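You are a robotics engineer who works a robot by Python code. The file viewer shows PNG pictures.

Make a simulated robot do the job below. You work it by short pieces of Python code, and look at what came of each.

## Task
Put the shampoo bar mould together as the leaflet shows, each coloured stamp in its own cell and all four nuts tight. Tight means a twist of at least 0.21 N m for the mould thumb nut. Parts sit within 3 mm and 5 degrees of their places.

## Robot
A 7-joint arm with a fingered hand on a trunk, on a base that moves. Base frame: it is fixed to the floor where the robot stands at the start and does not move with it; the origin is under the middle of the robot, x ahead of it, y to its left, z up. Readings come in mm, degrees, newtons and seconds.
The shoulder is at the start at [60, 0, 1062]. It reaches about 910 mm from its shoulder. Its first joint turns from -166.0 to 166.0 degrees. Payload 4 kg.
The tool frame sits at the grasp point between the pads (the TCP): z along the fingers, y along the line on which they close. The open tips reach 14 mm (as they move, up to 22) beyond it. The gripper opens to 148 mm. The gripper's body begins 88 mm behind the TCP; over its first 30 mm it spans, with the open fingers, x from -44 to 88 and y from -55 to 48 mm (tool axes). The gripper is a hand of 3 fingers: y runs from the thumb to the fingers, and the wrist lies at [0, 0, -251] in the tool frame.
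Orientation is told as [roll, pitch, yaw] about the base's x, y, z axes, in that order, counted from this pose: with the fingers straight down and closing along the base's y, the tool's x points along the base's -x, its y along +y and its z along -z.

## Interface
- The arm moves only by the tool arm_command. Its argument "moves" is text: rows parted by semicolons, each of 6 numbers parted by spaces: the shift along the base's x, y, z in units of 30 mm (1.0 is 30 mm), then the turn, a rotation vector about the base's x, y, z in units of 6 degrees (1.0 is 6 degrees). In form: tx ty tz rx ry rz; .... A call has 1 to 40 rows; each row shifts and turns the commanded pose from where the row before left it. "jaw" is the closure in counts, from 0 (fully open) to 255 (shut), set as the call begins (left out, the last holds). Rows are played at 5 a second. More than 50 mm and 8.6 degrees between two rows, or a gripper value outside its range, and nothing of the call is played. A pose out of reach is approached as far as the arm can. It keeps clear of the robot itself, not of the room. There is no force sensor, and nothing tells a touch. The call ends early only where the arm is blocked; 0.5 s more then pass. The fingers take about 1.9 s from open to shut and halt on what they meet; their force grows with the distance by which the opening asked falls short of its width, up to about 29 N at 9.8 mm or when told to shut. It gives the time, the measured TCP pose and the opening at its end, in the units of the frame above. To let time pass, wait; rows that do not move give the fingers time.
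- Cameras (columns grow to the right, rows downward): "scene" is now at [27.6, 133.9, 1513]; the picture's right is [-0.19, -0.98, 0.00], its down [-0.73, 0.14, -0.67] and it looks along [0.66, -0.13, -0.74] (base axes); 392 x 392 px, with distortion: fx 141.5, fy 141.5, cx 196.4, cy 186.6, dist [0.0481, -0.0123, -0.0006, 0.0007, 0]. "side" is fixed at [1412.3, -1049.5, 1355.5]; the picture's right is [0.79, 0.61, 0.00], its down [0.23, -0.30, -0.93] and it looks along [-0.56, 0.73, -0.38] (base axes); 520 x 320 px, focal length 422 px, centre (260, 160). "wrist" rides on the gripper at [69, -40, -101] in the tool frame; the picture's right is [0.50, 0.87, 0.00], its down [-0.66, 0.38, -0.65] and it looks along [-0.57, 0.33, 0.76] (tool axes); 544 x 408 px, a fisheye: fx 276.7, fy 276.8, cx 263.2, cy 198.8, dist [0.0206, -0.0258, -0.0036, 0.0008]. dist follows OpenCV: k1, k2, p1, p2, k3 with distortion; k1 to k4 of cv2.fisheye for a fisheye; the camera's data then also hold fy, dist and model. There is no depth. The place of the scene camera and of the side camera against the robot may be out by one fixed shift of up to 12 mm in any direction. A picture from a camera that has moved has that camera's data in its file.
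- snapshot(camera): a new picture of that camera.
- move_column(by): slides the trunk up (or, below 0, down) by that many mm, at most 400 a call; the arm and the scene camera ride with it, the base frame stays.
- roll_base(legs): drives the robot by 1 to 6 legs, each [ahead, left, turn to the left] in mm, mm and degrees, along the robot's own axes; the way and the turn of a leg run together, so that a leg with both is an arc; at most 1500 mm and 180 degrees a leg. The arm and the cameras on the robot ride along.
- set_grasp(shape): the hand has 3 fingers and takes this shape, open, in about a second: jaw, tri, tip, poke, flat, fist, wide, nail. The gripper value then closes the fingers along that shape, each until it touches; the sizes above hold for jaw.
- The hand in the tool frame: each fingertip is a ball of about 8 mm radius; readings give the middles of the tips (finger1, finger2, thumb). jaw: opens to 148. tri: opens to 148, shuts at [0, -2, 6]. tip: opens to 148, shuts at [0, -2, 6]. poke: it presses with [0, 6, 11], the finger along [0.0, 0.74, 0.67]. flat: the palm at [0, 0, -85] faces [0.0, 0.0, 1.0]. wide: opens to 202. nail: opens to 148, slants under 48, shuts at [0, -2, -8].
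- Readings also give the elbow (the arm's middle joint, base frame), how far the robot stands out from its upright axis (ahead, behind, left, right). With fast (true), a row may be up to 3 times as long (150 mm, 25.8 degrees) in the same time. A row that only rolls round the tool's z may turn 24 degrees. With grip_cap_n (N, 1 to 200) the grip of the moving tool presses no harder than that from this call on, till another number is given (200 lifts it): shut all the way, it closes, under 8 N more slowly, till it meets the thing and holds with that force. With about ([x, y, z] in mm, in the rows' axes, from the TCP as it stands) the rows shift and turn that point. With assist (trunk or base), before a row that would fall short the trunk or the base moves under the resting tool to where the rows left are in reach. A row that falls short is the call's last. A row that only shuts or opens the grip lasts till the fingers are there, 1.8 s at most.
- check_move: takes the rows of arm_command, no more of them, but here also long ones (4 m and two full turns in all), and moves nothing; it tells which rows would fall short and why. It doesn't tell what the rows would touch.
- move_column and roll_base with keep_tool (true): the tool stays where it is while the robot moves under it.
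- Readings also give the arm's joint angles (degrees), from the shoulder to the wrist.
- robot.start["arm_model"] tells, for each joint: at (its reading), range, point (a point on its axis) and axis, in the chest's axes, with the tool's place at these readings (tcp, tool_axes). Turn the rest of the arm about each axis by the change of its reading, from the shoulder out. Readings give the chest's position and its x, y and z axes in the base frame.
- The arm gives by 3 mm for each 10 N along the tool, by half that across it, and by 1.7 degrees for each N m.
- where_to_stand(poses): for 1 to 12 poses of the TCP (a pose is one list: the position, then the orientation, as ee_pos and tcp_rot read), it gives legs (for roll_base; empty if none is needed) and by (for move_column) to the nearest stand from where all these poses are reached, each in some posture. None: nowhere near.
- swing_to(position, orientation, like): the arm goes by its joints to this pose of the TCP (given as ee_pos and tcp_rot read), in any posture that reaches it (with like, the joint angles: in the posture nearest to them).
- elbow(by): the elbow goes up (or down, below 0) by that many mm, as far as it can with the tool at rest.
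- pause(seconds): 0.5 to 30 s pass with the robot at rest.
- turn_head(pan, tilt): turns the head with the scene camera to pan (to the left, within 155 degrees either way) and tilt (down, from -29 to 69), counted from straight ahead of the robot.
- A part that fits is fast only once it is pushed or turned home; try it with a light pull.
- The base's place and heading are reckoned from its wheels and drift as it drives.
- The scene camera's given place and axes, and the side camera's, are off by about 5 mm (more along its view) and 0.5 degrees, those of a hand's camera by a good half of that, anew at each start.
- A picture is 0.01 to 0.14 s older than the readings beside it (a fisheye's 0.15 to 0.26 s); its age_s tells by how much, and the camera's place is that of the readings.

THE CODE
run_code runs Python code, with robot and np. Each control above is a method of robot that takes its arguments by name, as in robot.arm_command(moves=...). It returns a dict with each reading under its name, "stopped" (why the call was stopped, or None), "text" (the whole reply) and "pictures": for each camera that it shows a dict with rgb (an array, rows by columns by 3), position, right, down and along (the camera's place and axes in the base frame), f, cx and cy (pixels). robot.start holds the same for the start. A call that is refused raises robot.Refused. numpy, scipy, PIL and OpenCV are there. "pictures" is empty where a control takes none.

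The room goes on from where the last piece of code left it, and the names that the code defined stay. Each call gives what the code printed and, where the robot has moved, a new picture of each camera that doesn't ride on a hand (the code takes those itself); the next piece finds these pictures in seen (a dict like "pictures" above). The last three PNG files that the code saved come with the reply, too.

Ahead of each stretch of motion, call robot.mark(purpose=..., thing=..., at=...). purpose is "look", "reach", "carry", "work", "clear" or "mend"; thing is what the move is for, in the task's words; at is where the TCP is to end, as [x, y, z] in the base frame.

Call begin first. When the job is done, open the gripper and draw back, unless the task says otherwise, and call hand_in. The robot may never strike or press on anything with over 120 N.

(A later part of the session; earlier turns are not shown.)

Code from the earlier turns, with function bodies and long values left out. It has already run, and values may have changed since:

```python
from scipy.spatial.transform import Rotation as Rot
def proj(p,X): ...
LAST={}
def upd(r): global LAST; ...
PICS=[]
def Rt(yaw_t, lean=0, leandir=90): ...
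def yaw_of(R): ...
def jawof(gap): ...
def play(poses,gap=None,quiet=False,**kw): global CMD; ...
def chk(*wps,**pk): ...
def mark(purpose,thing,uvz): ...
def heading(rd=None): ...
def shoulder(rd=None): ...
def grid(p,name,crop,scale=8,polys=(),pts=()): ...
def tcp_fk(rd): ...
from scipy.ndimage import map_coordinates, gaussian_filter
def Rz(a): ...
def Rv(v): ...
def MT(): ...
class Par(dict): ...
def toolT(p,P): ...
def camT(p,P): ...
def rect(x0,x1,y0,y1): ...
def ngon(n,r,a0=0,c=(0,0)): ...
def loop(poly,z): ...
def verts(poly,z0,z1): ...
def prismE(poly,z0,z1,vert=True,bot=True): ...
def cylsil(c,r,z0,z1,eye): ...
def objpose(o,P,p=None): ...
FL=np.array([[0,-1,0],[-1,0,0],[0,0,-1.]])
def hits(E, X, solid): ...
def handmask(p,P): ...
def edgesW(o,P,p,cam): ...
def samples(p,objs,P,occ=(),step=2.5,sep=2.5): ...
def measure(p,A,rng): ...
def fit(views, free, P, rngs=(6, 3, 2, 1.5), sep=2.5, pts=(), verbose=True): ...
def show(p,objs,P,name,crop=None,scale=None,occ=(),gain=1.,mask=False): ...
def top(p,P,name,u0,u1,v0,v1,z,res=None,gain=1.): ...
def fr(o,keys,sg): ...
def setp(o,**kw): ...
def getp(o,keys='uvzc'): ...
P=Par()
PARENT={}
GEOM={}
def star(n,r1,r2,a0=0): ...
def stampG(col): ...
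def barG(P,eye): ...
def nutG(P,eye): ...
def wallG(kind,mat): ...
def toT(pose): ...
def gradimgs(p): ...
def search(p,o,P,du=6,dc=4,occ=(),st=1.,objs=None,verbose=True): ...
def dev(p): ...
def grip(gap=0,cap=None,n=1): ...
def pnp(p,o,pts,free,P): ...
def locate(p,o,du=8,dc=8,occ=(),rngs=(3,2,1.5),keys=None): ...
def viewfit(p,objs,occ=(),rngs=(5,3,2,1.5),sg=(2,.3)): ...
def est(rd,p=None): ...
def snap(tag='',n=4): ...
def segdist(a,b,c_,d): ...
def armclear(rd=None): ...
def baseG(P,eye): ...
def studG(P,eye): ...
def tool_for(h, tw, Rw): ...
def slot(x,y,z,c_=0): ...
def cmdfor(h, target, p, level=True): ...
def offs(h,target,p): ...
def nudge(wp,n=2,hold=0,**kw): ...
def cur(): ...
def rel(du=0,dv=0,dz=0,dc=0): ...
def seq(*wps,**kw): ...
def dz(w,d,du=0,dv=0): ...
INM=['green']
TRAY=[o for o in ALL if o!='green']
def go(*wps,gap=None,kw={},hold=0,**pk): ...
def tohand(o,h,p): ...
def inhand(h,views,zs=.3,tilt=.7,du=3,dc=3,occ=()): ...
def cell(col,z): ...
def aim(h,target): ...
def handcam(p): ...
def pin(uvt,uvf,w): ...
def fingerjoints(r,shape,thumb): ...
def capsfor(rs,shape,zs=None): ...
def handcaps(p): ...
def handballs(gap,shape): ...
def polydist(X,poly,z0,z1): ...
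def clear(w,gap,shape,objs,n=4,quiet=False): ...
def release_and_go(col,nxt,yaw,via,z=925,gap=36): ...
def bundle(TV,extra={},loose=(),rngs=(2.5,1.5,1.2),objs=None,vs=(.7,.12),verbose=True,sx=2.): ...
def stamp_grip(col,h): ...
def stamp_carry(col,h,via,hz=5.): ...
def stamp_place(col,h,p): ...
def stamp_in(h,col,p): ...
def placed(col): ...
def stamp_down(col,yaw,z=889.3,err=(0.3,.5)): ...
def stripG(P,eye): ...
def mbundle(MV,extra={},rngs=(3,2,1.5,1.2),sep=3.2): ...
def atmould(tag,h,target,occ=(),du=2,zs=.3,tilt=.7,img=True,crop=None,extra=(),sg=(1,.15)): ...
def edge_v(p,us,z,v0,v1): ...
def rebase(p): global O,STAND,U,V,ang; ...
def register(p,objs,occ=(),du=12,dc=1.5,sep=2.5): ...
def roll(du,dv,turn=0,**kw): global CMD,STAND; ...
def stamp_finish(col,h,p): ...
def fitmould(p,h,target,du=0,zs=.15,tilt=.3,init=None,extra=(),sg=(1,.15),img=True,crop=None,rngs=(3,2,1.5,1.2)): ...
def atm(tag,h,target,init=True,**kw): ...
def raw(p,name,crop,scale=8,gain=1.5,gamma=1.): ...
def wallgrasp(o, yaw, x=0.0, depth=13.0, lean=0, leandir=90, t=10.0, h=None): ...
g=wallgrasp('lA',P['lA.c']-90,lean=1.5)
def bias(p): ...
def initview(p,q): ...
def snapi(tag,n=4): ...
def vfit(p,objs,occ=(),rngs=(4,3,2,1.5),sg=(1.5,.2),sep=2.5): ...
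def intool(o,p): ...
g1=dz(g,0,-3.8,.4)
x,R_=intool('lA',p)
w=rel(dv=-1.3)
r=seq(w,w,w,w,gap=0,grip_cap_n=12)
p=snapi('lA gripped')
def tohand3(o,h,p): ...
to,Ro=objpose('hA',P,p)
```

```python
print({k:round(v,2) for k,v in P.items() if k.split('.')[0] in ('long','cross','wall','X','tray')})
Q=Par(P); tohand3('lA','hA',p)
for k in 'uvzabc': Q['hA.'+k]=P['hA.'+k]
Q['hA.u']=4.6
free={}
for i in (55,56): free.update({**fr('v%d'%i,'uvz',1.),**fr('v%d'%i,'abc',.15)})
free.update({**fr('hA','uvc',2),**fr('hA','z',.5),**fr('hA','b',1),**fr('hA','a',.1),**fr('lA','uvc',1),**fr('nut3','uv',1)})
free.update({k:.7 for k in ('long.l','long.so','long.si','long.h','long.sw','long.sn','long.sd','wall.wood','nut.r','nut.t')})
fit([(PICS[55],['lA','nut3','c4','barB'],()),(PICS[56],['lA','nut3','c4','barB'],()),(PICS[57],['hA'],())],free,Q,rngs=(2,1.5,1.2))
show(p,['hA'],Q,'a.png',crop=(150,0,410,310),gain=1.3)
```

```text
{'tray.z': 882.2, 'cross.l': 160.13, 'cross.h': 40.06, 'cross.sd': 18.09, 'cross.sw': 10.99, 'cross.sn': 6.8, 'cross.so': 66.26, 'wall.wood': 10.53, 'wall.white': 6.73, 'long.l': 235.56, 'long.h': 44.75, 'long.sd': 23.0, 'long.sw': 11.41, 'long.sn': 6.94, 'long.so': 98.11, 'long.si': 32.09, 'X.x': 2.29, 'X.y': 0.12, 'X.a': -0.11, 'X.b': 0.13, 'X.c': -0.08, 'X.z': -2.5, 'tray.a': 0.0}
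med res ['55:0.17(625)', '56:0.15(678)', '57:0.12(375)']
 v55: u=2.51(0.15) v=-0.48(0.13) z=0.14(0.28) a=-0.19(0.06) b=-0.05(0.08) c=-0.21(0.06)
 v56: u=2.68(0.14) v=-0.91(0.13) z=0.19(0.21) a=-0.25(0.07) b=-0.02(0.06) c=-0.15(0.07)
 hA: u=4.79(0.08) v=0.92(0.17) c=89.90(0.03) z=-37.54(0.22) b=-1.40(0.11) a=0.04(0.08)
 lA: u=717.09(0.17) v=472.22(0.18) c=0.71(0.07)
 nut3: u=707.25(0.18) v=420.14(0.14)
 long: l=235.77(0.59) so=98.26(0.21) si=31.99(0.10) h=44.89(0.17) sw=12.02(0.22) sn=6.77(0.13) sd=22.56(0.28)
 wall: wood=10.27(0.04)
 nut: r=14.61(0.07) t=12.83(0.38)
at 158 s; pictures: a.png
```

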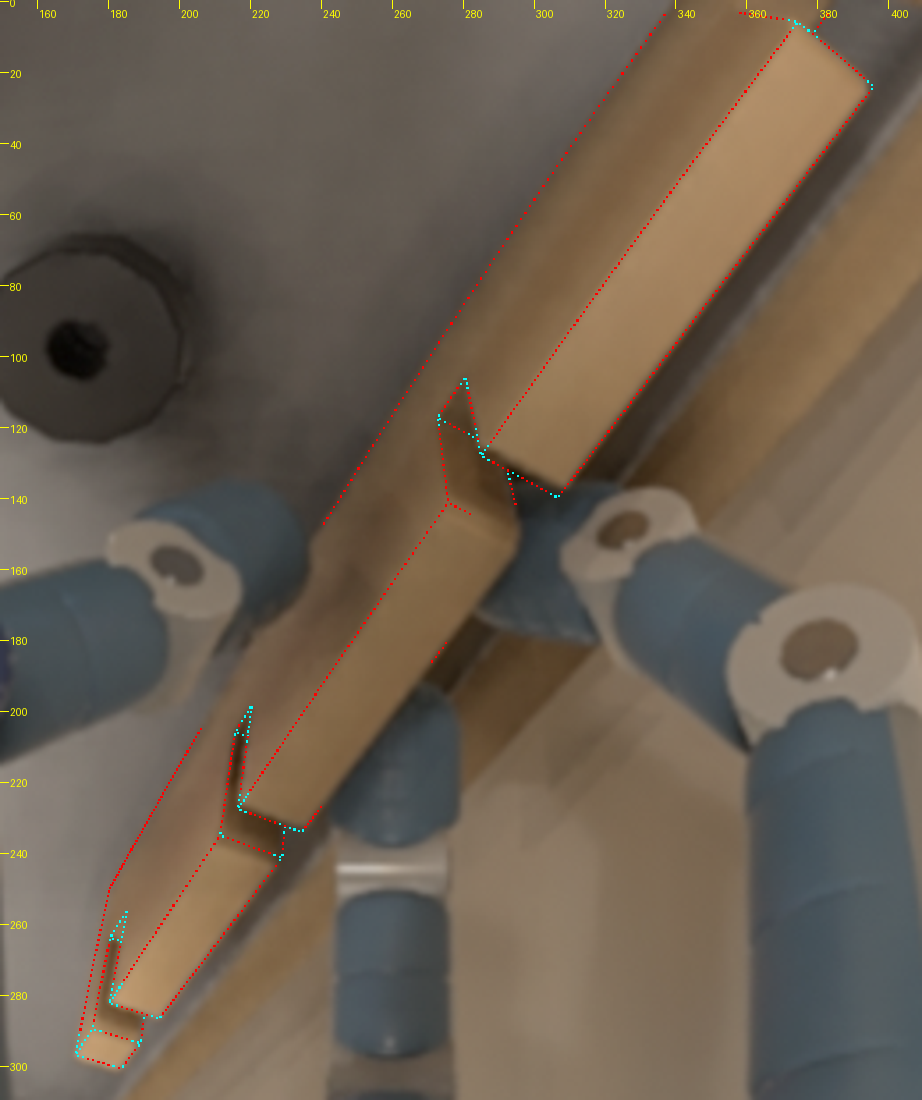

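```python
for k in list(free): P[k]=Q[k]
TRAY.remove('lA')
def aim3(h,target):
    t,R=tool_for(h,*target); return (*t,MT().T@R)
tgA=slot(0,-P['mb.gy'],0)
tg=dz(aim3('hA',tgA),5.,-2.5,1.); print(np.round(tg[:3],1),yaw_of(tg[3])); clear(dz(tg,-10),30,'jaw',['studs']+INM)
mark('carry','long wall (wood, front)',dz(tg,-9.5)[:3]); a=cur()
r=go(dz(a,62,0,-3),(600,410,992,a[3]),(430,356,990,tg[3]),dz(tg,42),tg,blend=45,acc=7,vend=4.5,hold=1); armclear(); print(r['fingertips'])
p=snapi('lA hover'); 
for x,v_ in zip('uvzabc',(2,-1.2,0,0,-.2,.2)): P['v%d.'%p['id']+x]=v_
p,d,e=fitmould(p,'hA',tgA,du=1,zs=.3,tilt=.2,rngs=(5,3,2,1.5,1.2))
```

```text
[251.6 341.6 942.2] -90.10651733118968
   clear [(14.1, 'blue', 'f1.2'), (22.2, 'yellow', 'f0.2'), (25.8, 'orange', 'f1.2'), (53.3, 'green', 'f1.2')]
t 163.4 cmd [251.6 341.6 942.2] yaw -90.1 err [ 0.2  1.2 -0.5] [0.1  0.26 0.04] gap 7.9 q [-31.3, 56.0, -32.7, 69.2, 30.1, 61.4, 13.7]  
   elbow [ 343.   46. 1310.] axis distance to leaflet top: upper 245 fore 82 hand 109
[[6.4, 4.7, 5.6], [-6.1, 4.6, 5.5], [0.0, -17.2, 6.7]]
  pic 58 lA hover n 5 track err [ 0.9  0.8 -0.5] [0.13 0.28 0.03]
med res ['58:0.16(864)']
 v58: u=2.16(0.10) v=-2.31(0.04) z=2.55(0.10) a=0.01(0.05) b=-0.16(0.03) c=0.09(0.03)
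search hA 0.38 [ 0.5 -1. ] 0.375
med res ['58:0.28(116)']
 hA: u=5.47(0.07) v=1.52(0.13) c=90.52(0.05) z=-38.03(0.17) a=0.04(0.16) b=-1.43(0.16)
   offset [ 1.09 -1.04  6.51] rot [0.11 0.11 0.74]
at 163 s; pictures: scene, side, a.png, b.png
```

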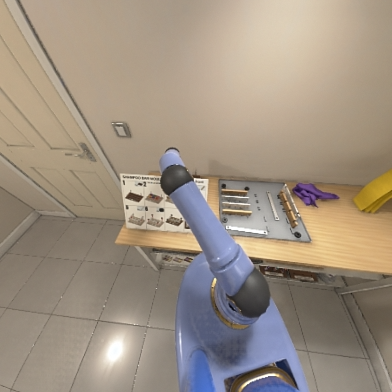

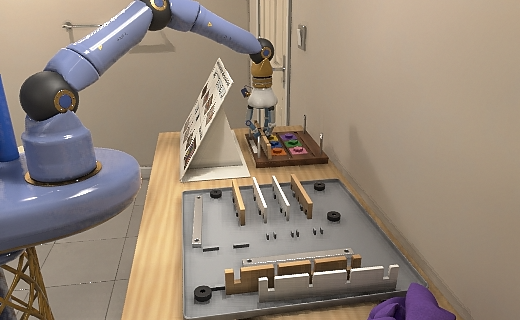

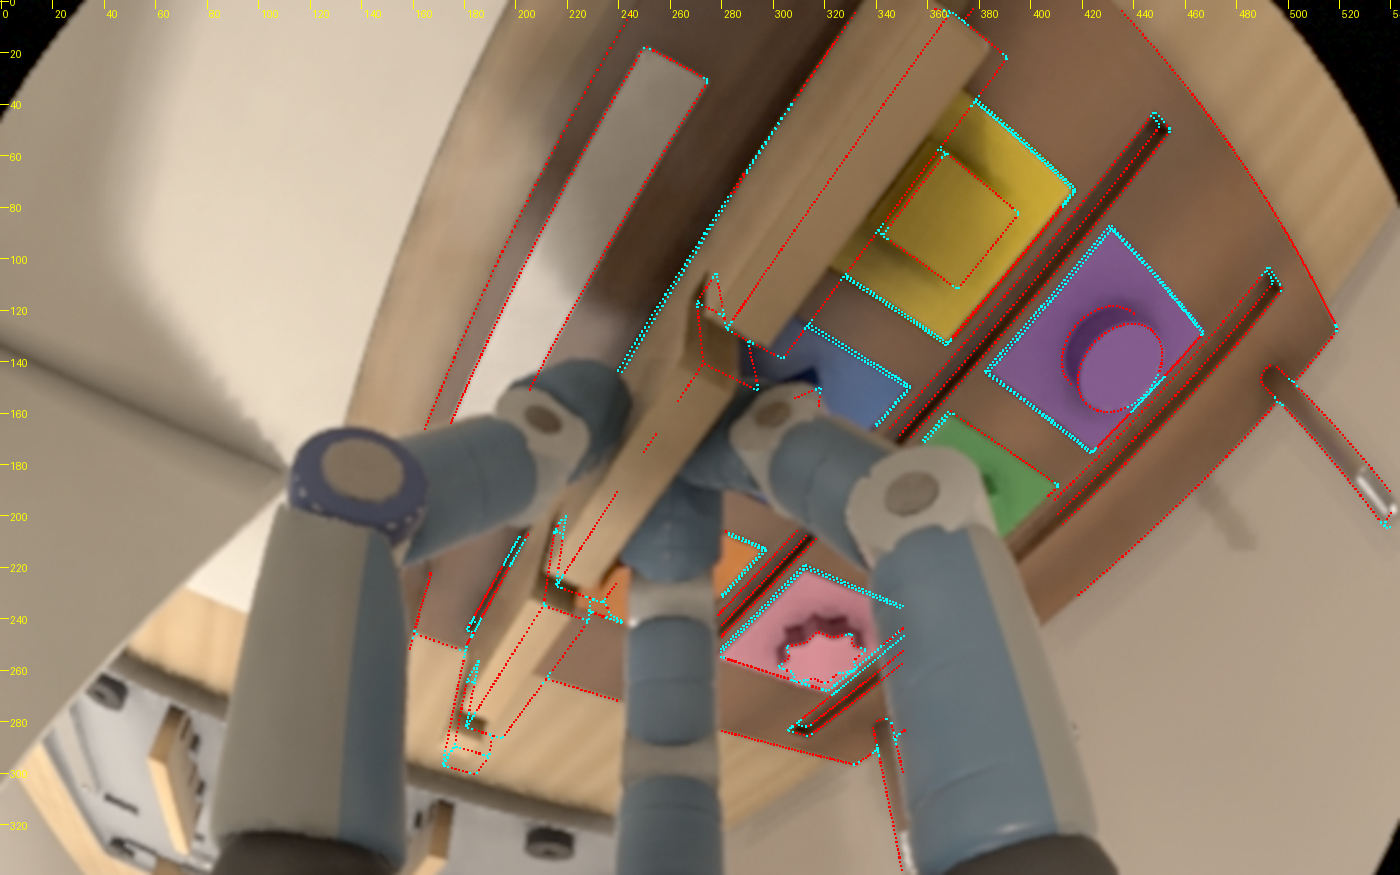

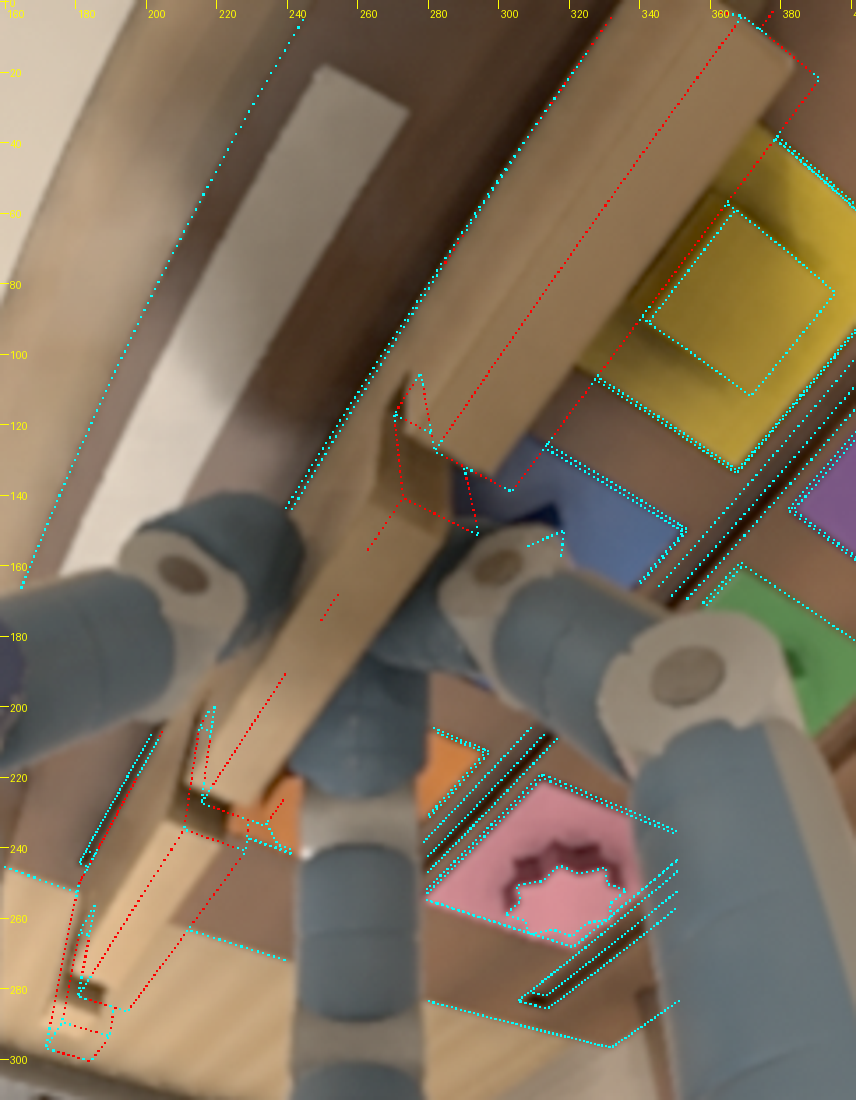

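```python
def search6(p,h,grid,occ=(),top=5):
    # brute force over in-hand pose parameters; grid: dict key->values (offsets)
    import itertools
    allo,A,k=samples(p,[h],P,occ,sep=0); A=A[k]; cam=camT(p,P); G=gradimgs(p)
    E=edgesW(h,P,p,cam); ix=A[:,1].astype(int); X=E[ix,0]+A[:,2:3]*(E[ix,1]-E[ix,0]); t,R=objpose(h,P,p); Xl=(X-t)@R
    n=np.stack([-A[:,6],A[:,5]],1); res=[]; keys=list(grid); Q=Par(P)
    for vals in itertools.product(*grid.values()):
        for kk,v_ in zip(keys,vals): Q[h+'.'+kk]=P[h+'.'+kk]+v_
        t2,R2=objpose(h,Q,p); uv=proj(cam,Xl@R2.T+t2)
        g=[map_coordinates(x,[uv[:,1],uv[:,0]],order=1) for x in G]
        e=np.sqrt(np.maximum(g[0]*n[:,0]**2+2*g[1]*n[:,0]*n[:,1]+g[2]*n[:,1]**2,0)); res.append(((e/(e+.04)).mean(),vals))
    res.sort(key=lambda x:-x[0])
    for s_,v_ in res[:top]: print(round(s_,3),dict(zip(keys,np.round(v_,1))))
    for kk,v_ in zip(keys,res[0][1]): P[h+'.'+kk]+=v_
for k in 'uvzabc': P['hA.'+k]=Q['hA.'+k]
search6(p,'hA',dict(u=np.arange(-3,6,1.),z=np.arange(-8,2,1.),b=np.arange(-6,10,1.5),a=[-1,0,1],c=[-.7,0,.7]))
inhand('hA',[p],zs=2,tilt=2,du=0); offs('hA',tgA,p)
show(p,['hA'],P,'a.png',crop=(150,0,410,310),gain=1.5); raw(p,'b.png',(150,0,410,310),4,1.7,.8)
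```

```text
0.592 {'u': np.float64(0.0), 'z': np.float64(-2.0), 'b': np.float64(4.5), 'a': np.float64(-1.0), 'c': np.float64(0.7)}
0.586 {'u': np.float64(1.0), 'z': np.float64(-2.0), 'b': np.float64(3.0), 'a': np.float64(-1.0), 'c': np.float64(0.7)}
0.578 {'u': np.float64(0.0), 'z': np.float64(-3.0), 'b': np.float64(4.5), 'a': np.float64(-1.0), 'c': np.float64(0.7)}
0.576 {'u': np.float64(1.0), 'z': np.float64(-3.0), 'b': np.float64(3.0), 'a': np.float64(-1.0), 'c': np.float64(0.7)}
0.559 {'u': np.float64(0.0), 'z': np.float64(-1.0), 'b': np.float64(4.5), 'a': np.float64(-1.0), 'c': np.float64(0.7)}
med res ['58:0.10(296)']
 hA: u=5.16(0.05) v=0.47(0.10) c=90.78(0.04) z=-39.51(0.15) a=-1.77(0.12) b=2.64(0.07)
   offset [ 0.03 -0.69  5.04] rot [4.19 1.9  1.01]
at 163 s; pictures: a.png, b.png
```

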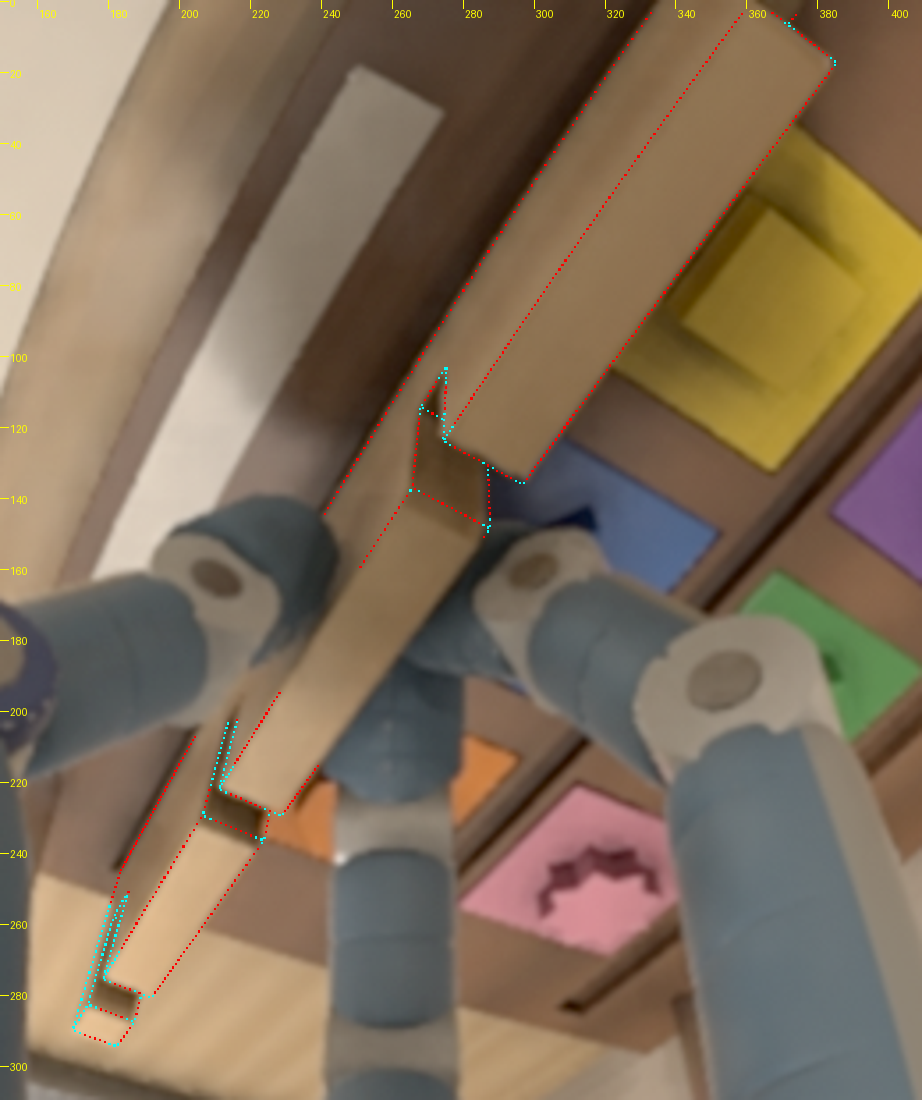

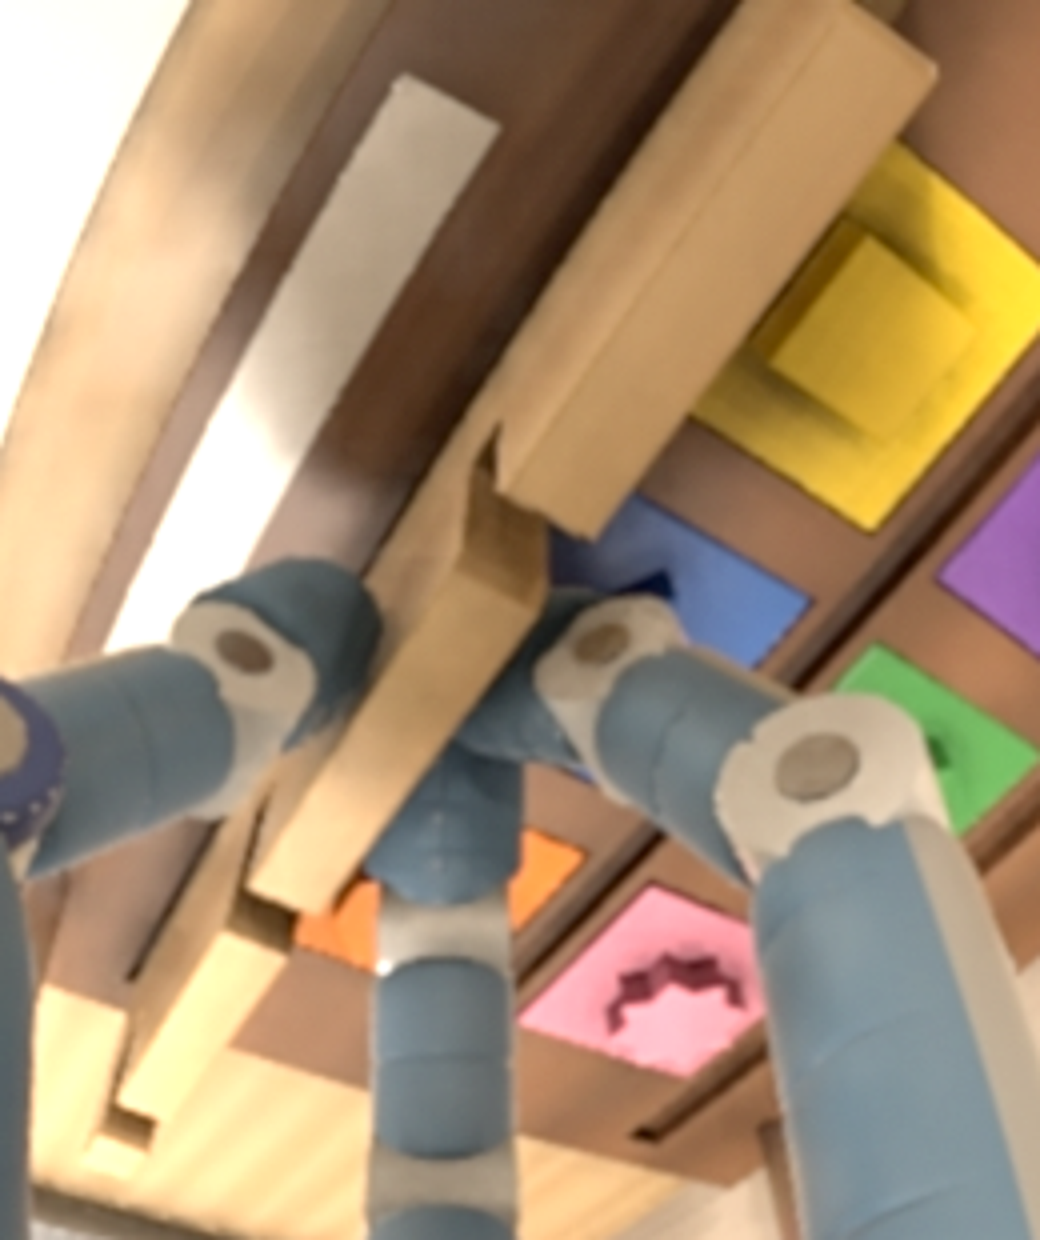

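```python
def wallcheck(tag,h,tg,zs=1,tilt=1,img=True,p=None,extra=()):
    p=p or snapi(tag)
    fitmould(p,h,tg,du=0,zs=zs,tilt=tilt,img=False,rngs=(4,2.5,1.5,1.2),extra=extra)
    inhand(h,[p],zs=zs,tilt=tilt,du=0); d,e=offs(h,tg,p)
    L=P['long.l']/2 if GEOM[h] in (GEOM['lA'],GEOM['lB'],GEOM['lW']) else P['cross.l']/2
    to,Ro=objpose(h,P,p); print('   ends (target frame)',[(tg[1].T@(to+Ro@[s*L,0,0]-tg[0])-[s*L,0,0]).round(1) for s in(-1,1)],p['rdfull']['fingertips'])
    if img: show(p,['base','studs','strip',h]+INM,P,'a.png',crop=(100,0,544,330),gain=1.5); raw(p,'b.png',(150,0,410,310),4,1.7,.8)
    return p,d,e
w=cmdfor('hA',slot(0,-P['mb.gy'],3.),p,level=False); print(np.round(w[:3],1))
nudge(w,3,hold=1); armclear()
p,d,e=wallcheck('lA hover 2','hA',tgA)
```

```text
[250.4 345.2 939.7]
t 164.4 cmd [250.4 345.2 939.7] yaw -91.1 err [ 2.5 -0.1  0.2] [ 0.28  0.29 -0.1 ] gap 8.0 q [-28.8, 60.4, -32.4, 60.1, 29.5, 69.9, 16.8]  
   elbow [ 344.   63. 1287.] axis distance to leaflet top: upper 217 fore 81 hand 127
  pic 59 lA hover 2 n 5 track err [2.1 0.7 0.1] [ 0.25  0.27 -0.09]
med res ['59:0.15(884)']
 v59: u=0.74(0.09) v=-2.87(0.04) z=0.51(0.09) a=0.39(0.04) b=-0.26(0.03) c=0.25(0.03)
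med res ['59:0.13(260)']
 hA: u=5.40(0.06) v=0.53(0.10) c=91.62(0.05) z=-39.72(0.14) a=-1.64(0.11) b=2.52(0.08)
   offset [-0.05 -0.56  1.35] rot [ 0.38 -0.25  0.9 ]
med res ['59:0.12(304)']
 hA: u=5.33(0.05) v=0.47(0.10) c=91.70(0.04) z=-39.67(0.14) a=-1.78(0.12) b=2.59(0.07)
   offset [-0.11 -0.48  1.4 ] rot [ 0.46 -0.11  0.97]
   ends (target frame) [array([-0.1, -2.5,  1.2]), array([-0.1,  1.5,  1.6])] [[6.2, 3.2, 6.0], [-6.1, 4.6, 5.5], [0.0, -17.2, 6.7]]
at 164 s; pictures: scene, side, a.png, b.png
```

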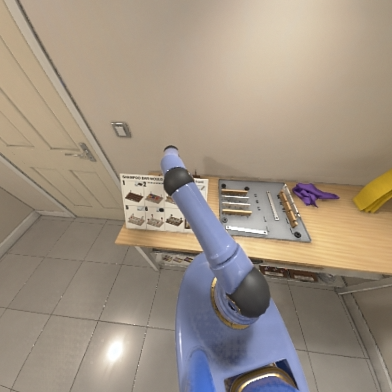

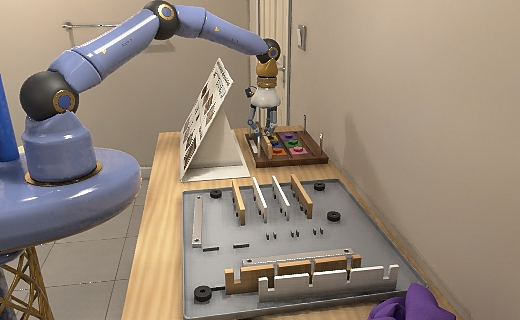

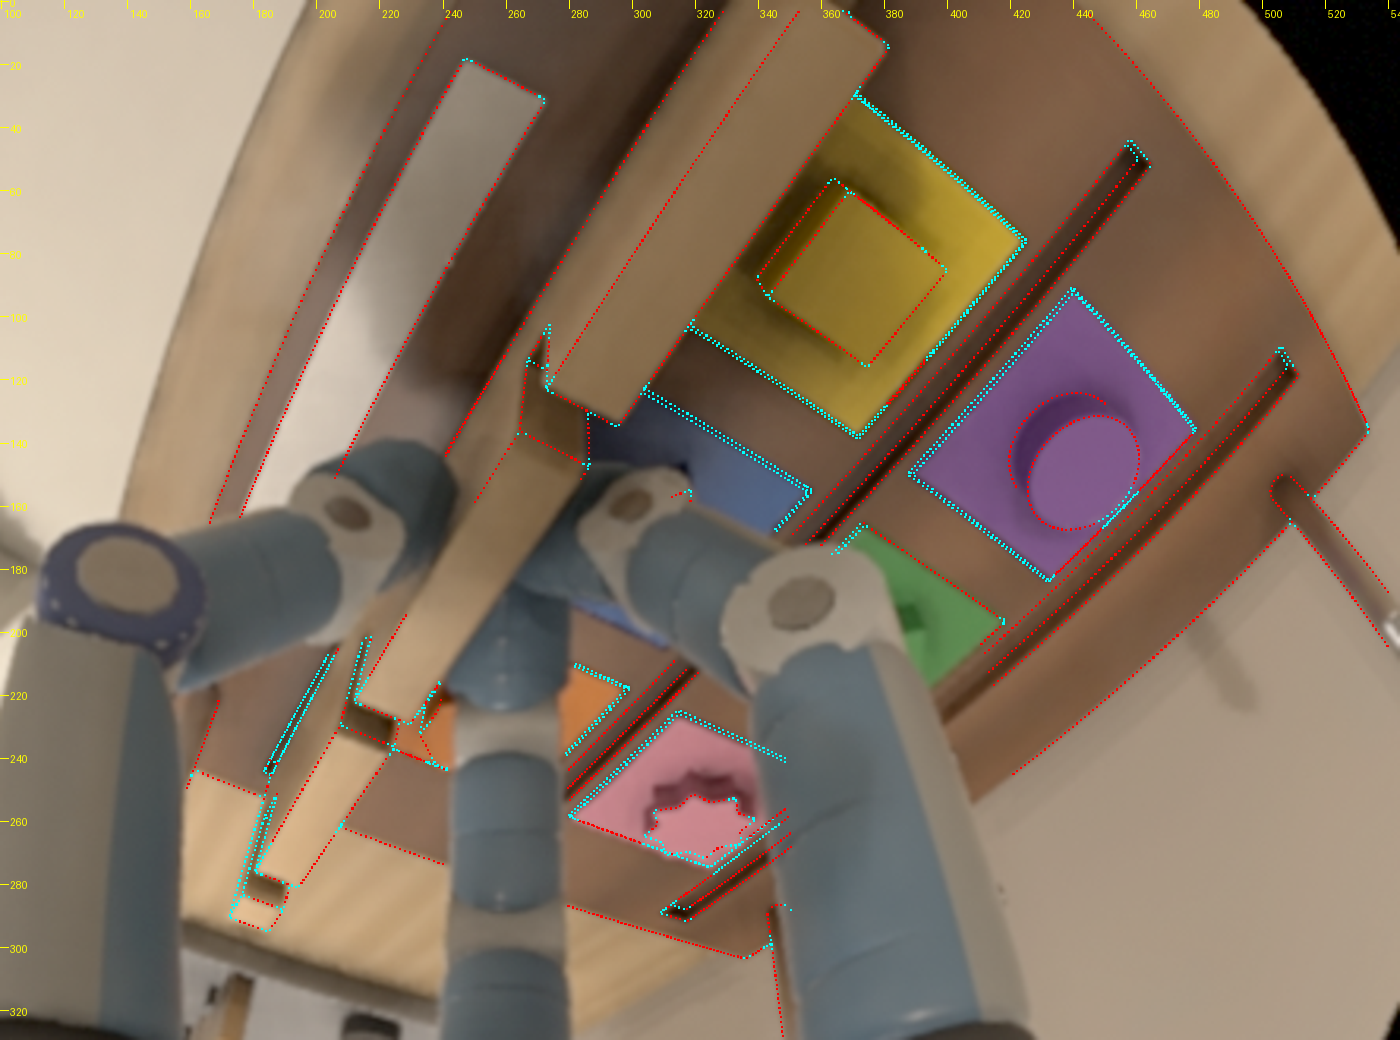

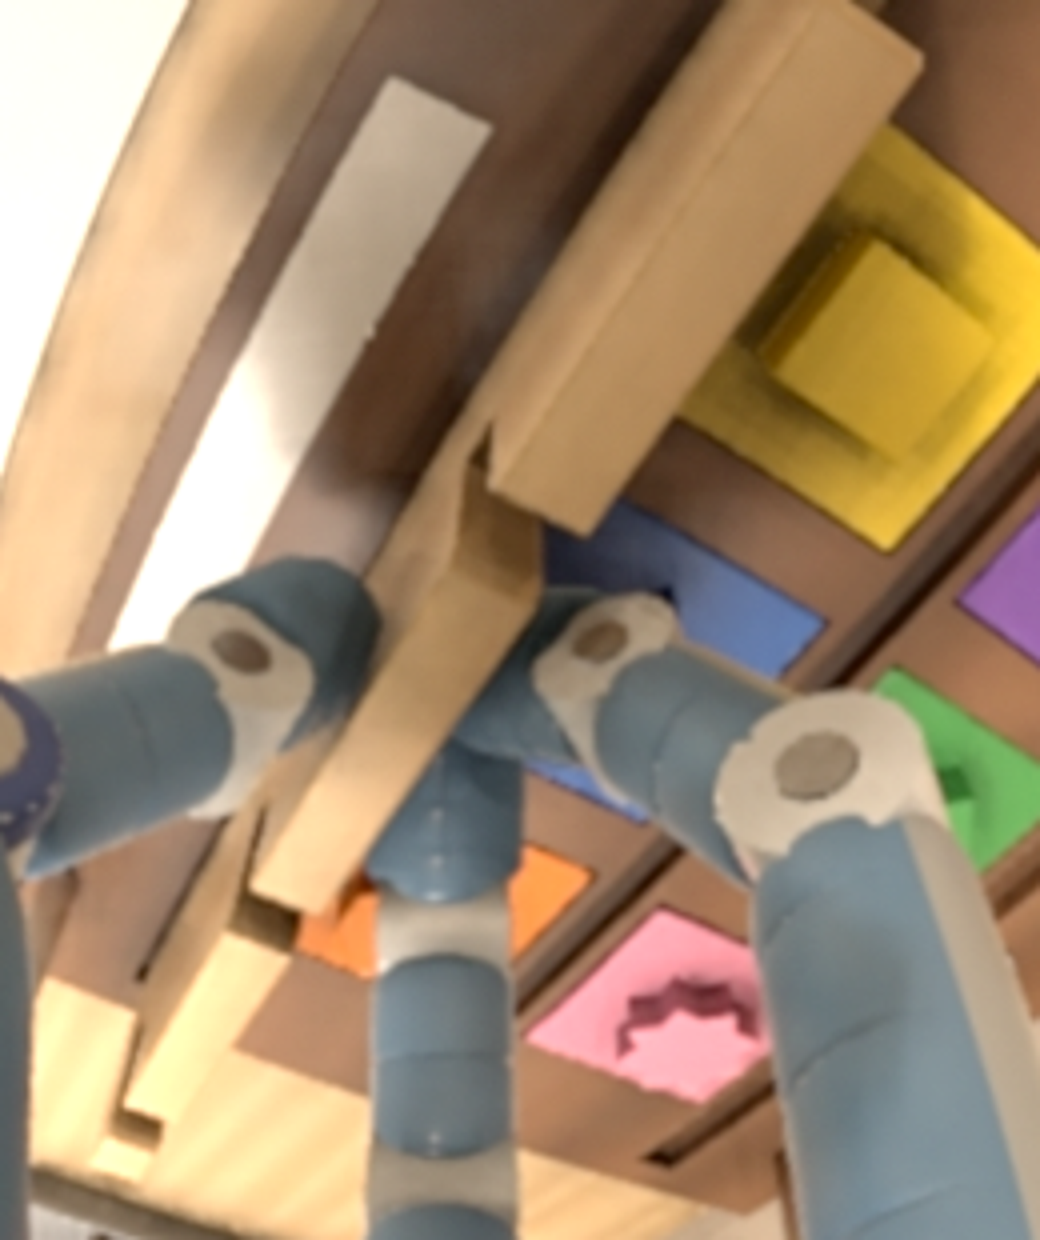

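```python
w=cmdfor('hA',slot(0,-P['mb.gy'],2.),p,level=True); print(np.round(w[:3],1))
nudge(w,1,hold=1)
p,d,e=wallcheck('lA hover 3','hA',tgA)
```

```text
[250.6 345.7 940.3]
t 164.9 cmd [250.6 345.7 940.3] yaw -92.1 err [ 0.4  2.5 -0.1] [ 0.18  0.29 -0.03] gap 8.0 q [-28.7, 60.7, -32.6, 59.6, 29.7, 70.2, 17.8]  
  pic 60 lA hover 3 n 5 track err [ 0.6  2.  -0.5] [ 0.24  0.25 -0.06]
med res ['60:0.16(877)']
 v60: u=1.85(0.08) v=-4.01(0.04) z=-0.15(0.09) a=0.13(0.04) b=-0.23(0.03) c=0.75(0.03)
med res ['60:0.15(243)']
 hA: u=5.41(0.06) v=0.72(0.10) c=91.85(0.05) z=-39.73(0.15) a=-1.33(0.12) b=2.48(0.08)
   offset [-0.12 -0.12  0.64] rot [ 0.06 -0.53  0.69]
med res ['60:0.12(298)']
 hA: u=5.34(0.05) v=0.67(0.10) c=91.93(0.04) z=-39.66(0.14) a=-1.44(0.12) b=2.55(0.07)
   offset [-0.16 -0.05  0.71] rot [ 0.14 -0.43  0.76]
   ends (target frame) [array([-0.1, -1.6, -0.2]), array([-0.2,  1.5,  1.6])] [[6.2, 3.2, 6.0], [-6.1, 4.6, 5.5], [0.0, -17.2, 6.7]]
at 165 s; pictures: scene, side, a.png, b.png
```

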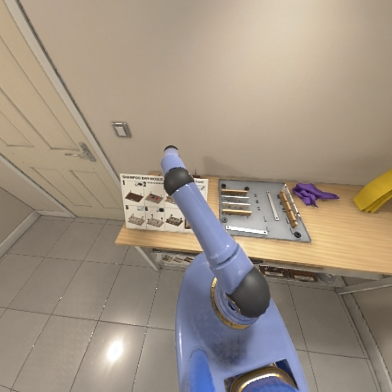

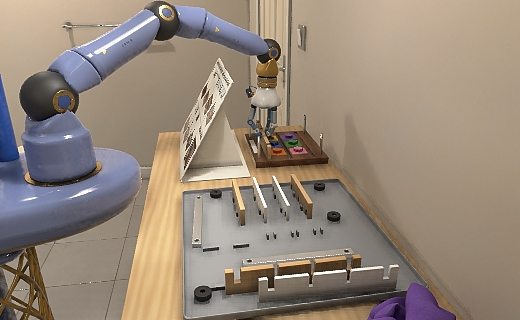

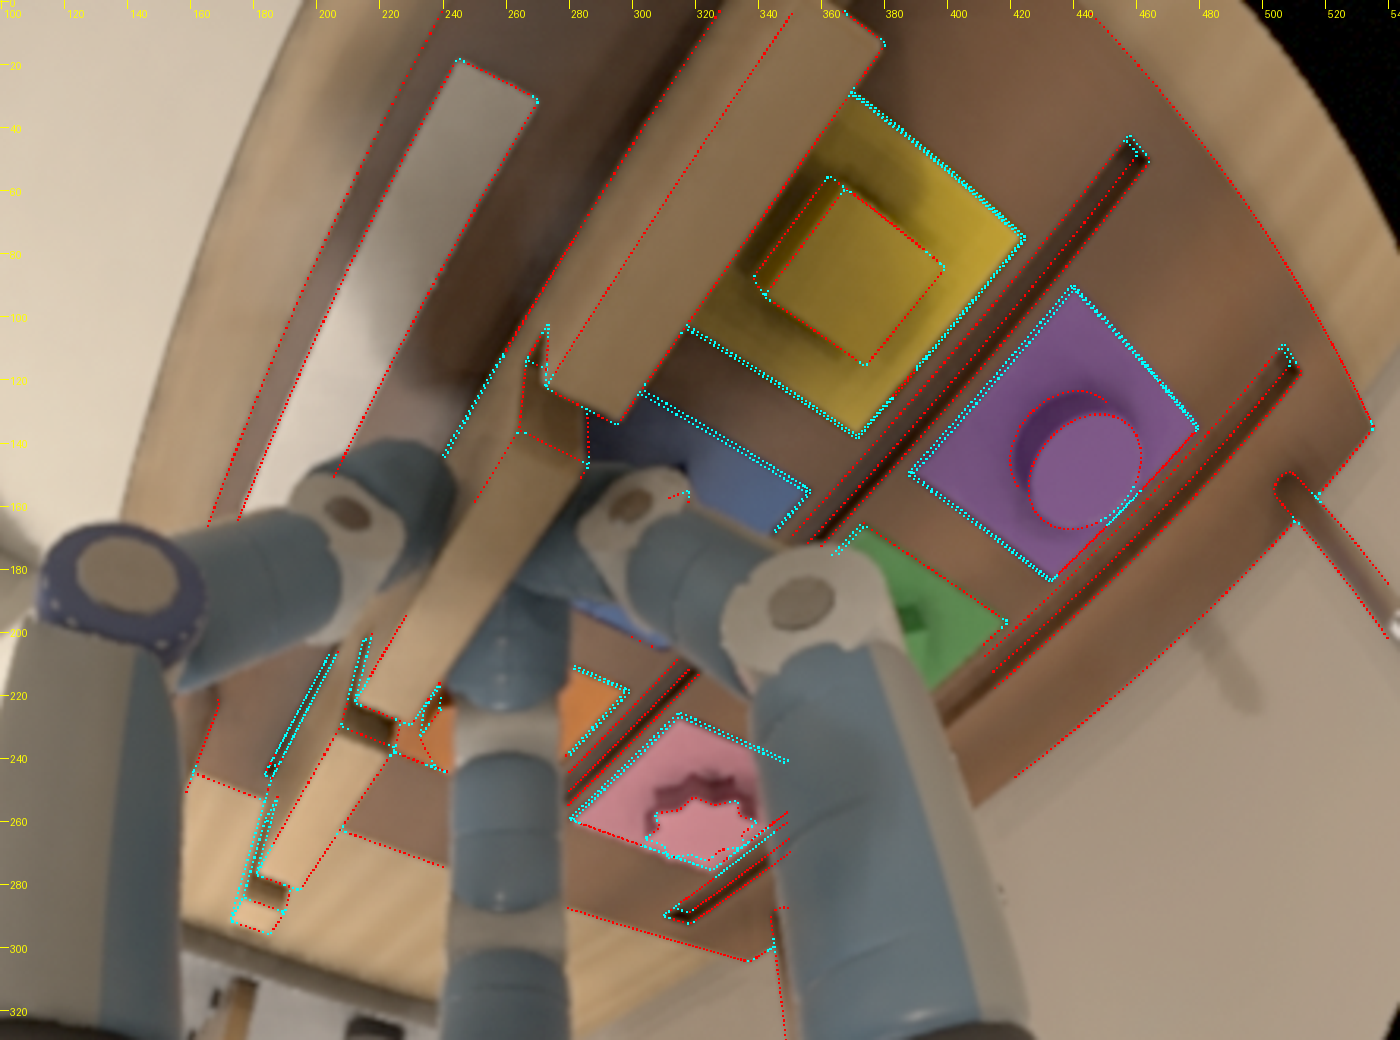

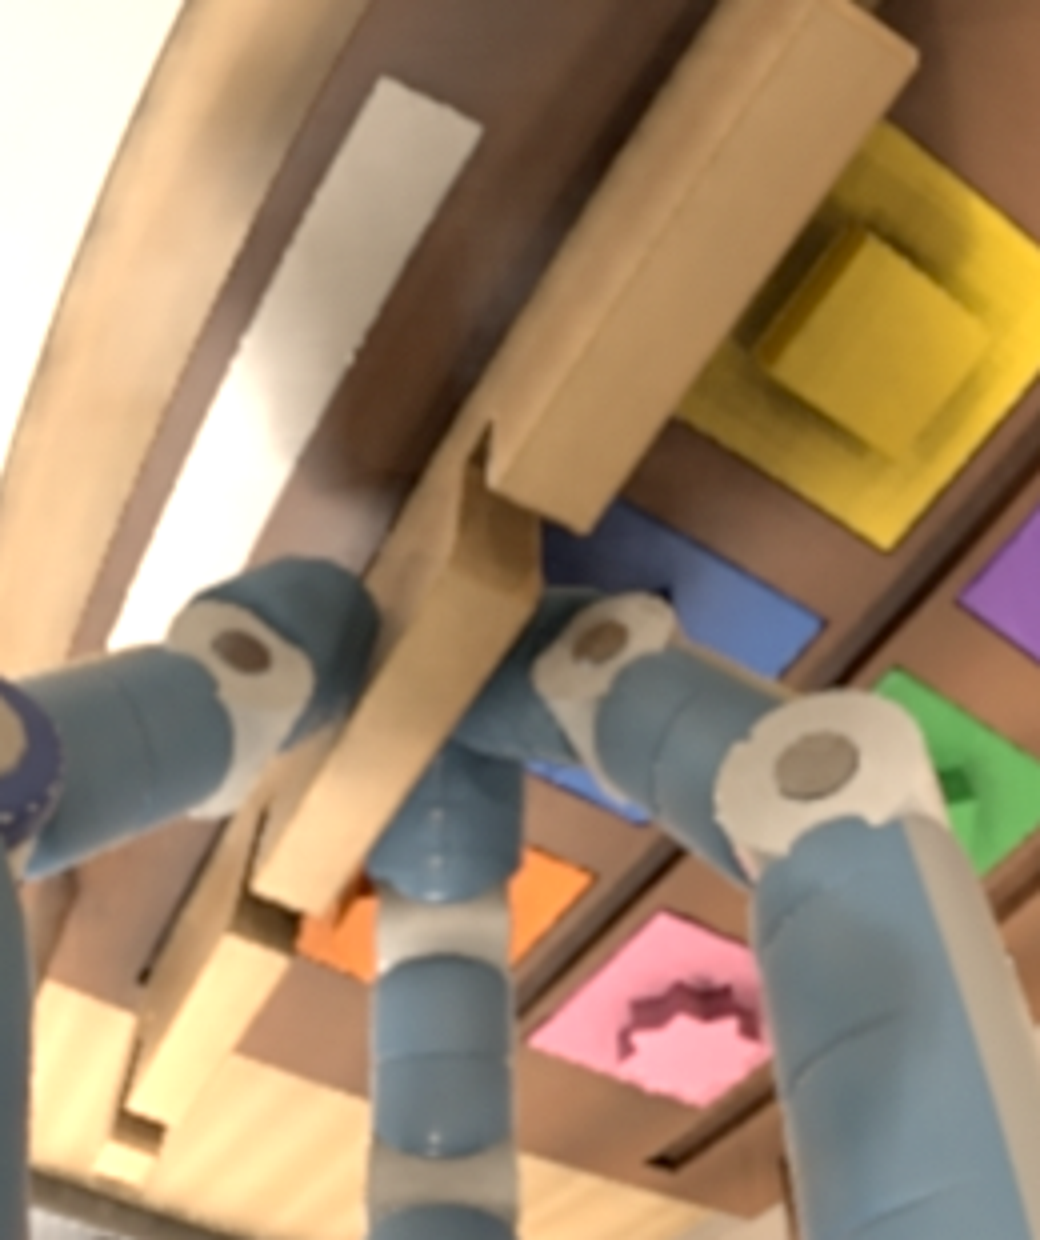

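```python
print(p.get('age_s'),LAST['t'])
r=upd(robot.pause(seconds=.5)); print(r['t'],r['joint angles'],r['fingertips'])
p,d,e=wallcheck('lA hover 4','hA',tgA,img=False); print(p.get('age_s'))
```

```text
0.214 164.9
165.4 [-28.7, 60.7, -32.5, 59.7, 29.7, 70.1, 17.7] [[6.2, 3.2, 6.0], [-6.1, 4.6, 5.5], [0.0, -17.2, 6.7]]
  pic 61 lA hover 4 n 5 track err [ 0.5  1.8 -0.7] [ 0.23  0.29 -0.02]
med res ['61:0.14(875)']
 v61: u=1.69(0.08) v=-2.83(0.04) z=-0.36(0.08) a=0.05(0.04) b=-0.23(0.03) c=0.05(0.03)
med res ['61:0.25(178)']
 hA: u=5.40(0.09) v=-0.28(0.11) c=91.42(0.07) z=-39.99(0.15) a=-3.28(0.10) b=2.92(0.16)
   offset [-1.42  0.77 -0.  ] rot [ 0.48  1.44 -0.43]
med res ['61:0.22(201)']
 hA: u=5.33(0.06) v=-0.32(0.11) c=91.48(0.04) z=-39.95(0.15) a=-3.32(0.10) b=2.97(0.11)
   offset [-1.47  0.84  0.04] rot [ 0.53  1.48 -0.38]
   ends (target frame) [array([-1.4,  1.6,  3.1]), array([-1.5,  0.1, -3. ])] [[6.2, 3.2, 6.0], [-6.1, 4.6, 5.5], [0.0, -17.2, 6.7]]
0.19
at 165 s; pictures: scene, side
```

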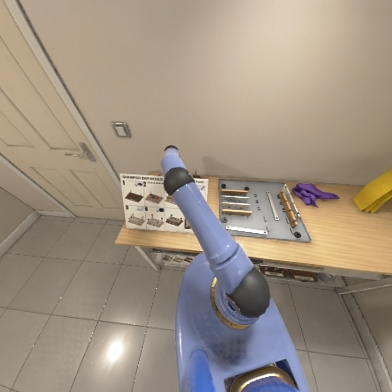

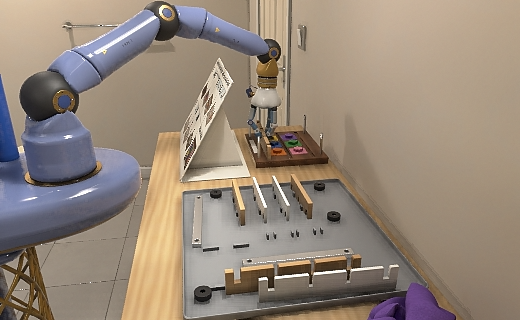

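```python
search6(p,'hA',dict(u=np.arange(-2,2.1,1.),v=[-1,0,1],z=np.arange(-2,2.1,1.),b=np.arange(-3,3.1,1.5),a=[-2,-1,0,1,2],c=[-1,-.5,0,.5,1]))
p,d,e=wallcheck('', 'hA',tgA,p=p)
```

```text
0.578 {'u': np.float64(0.0), 'v': np.float64(0.0), 'z': np.float64(1.0), 'b': np.float64(0.0), 'a': np.float64(0.0), 'c': np.float64(-0.5)}
0.577 {'u': np.float64(1.0), 'v': np.float64(0.0), 'z': np.float64(0.0), 'b': np.float64(-1.5), 'a': np.float64(0.0), 'c': np.float64(-0.5)}
0.577 {'u': np.float64(1.0), 'v': np.float64(-1.0), 'z': np.float64(1.0), 'b': np.float64(-1.5), 'a': np.float64(-1.0), 'c': np.float64(0.0)}
0.575 {'u': np.float64(0.0), 'v': np.float64(-1.0), 'z': np.float64(1.0), 'b': np.float64(0.0), 'a': np.float64(-1.0), 'c': np.float64(0.0)}
0.571 {'u': np.float64(1.0), 'v': np.float64(0.0), 'z': np.float64(1.0), 'b': np.float64(-1.5), 'a': np.float64(0.0), 'c': np.float64(-0.5)}
med res ['61:0.16(931)']
 v61: u=1.63(0.08) v=-2.81(0.04) z=-0.35(0.08) a=0.04(0.04) b=-0.24(0.03) c=0.03(0.02)
med res ['61:0.11(227)']
 hA: u=5.80(0.07) v=-0.36(0.10) c=91.09(0.05) z=-39.83(0.14) a=-3.37(0.10) b=1.89(0.09)
   offset [-1.57  0.39  0.17] rot [-0.57  1.54 -0.81]
med res ['61:0.13(287)']
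 hA: u=5.79(0.06) v=-0.37(0.10) c=91.08(0.04) z=-39.85(0.14) a=-3.38(0.10) b=1.91(0.08)
   offset [-1.58  0.4   0.16] rot [-0.55  1.55 -0.82]
   ends (target frame) [array([-1.5,  2.1,  3.3]), array([-1.6, -1.3, -3. ])] [[6.2, 3.2, 6.0], [-6.1, 4.6, 5.5], [0.0, -17.2, 6.7]]
at 165 s; pictures: a.png, b.png
```

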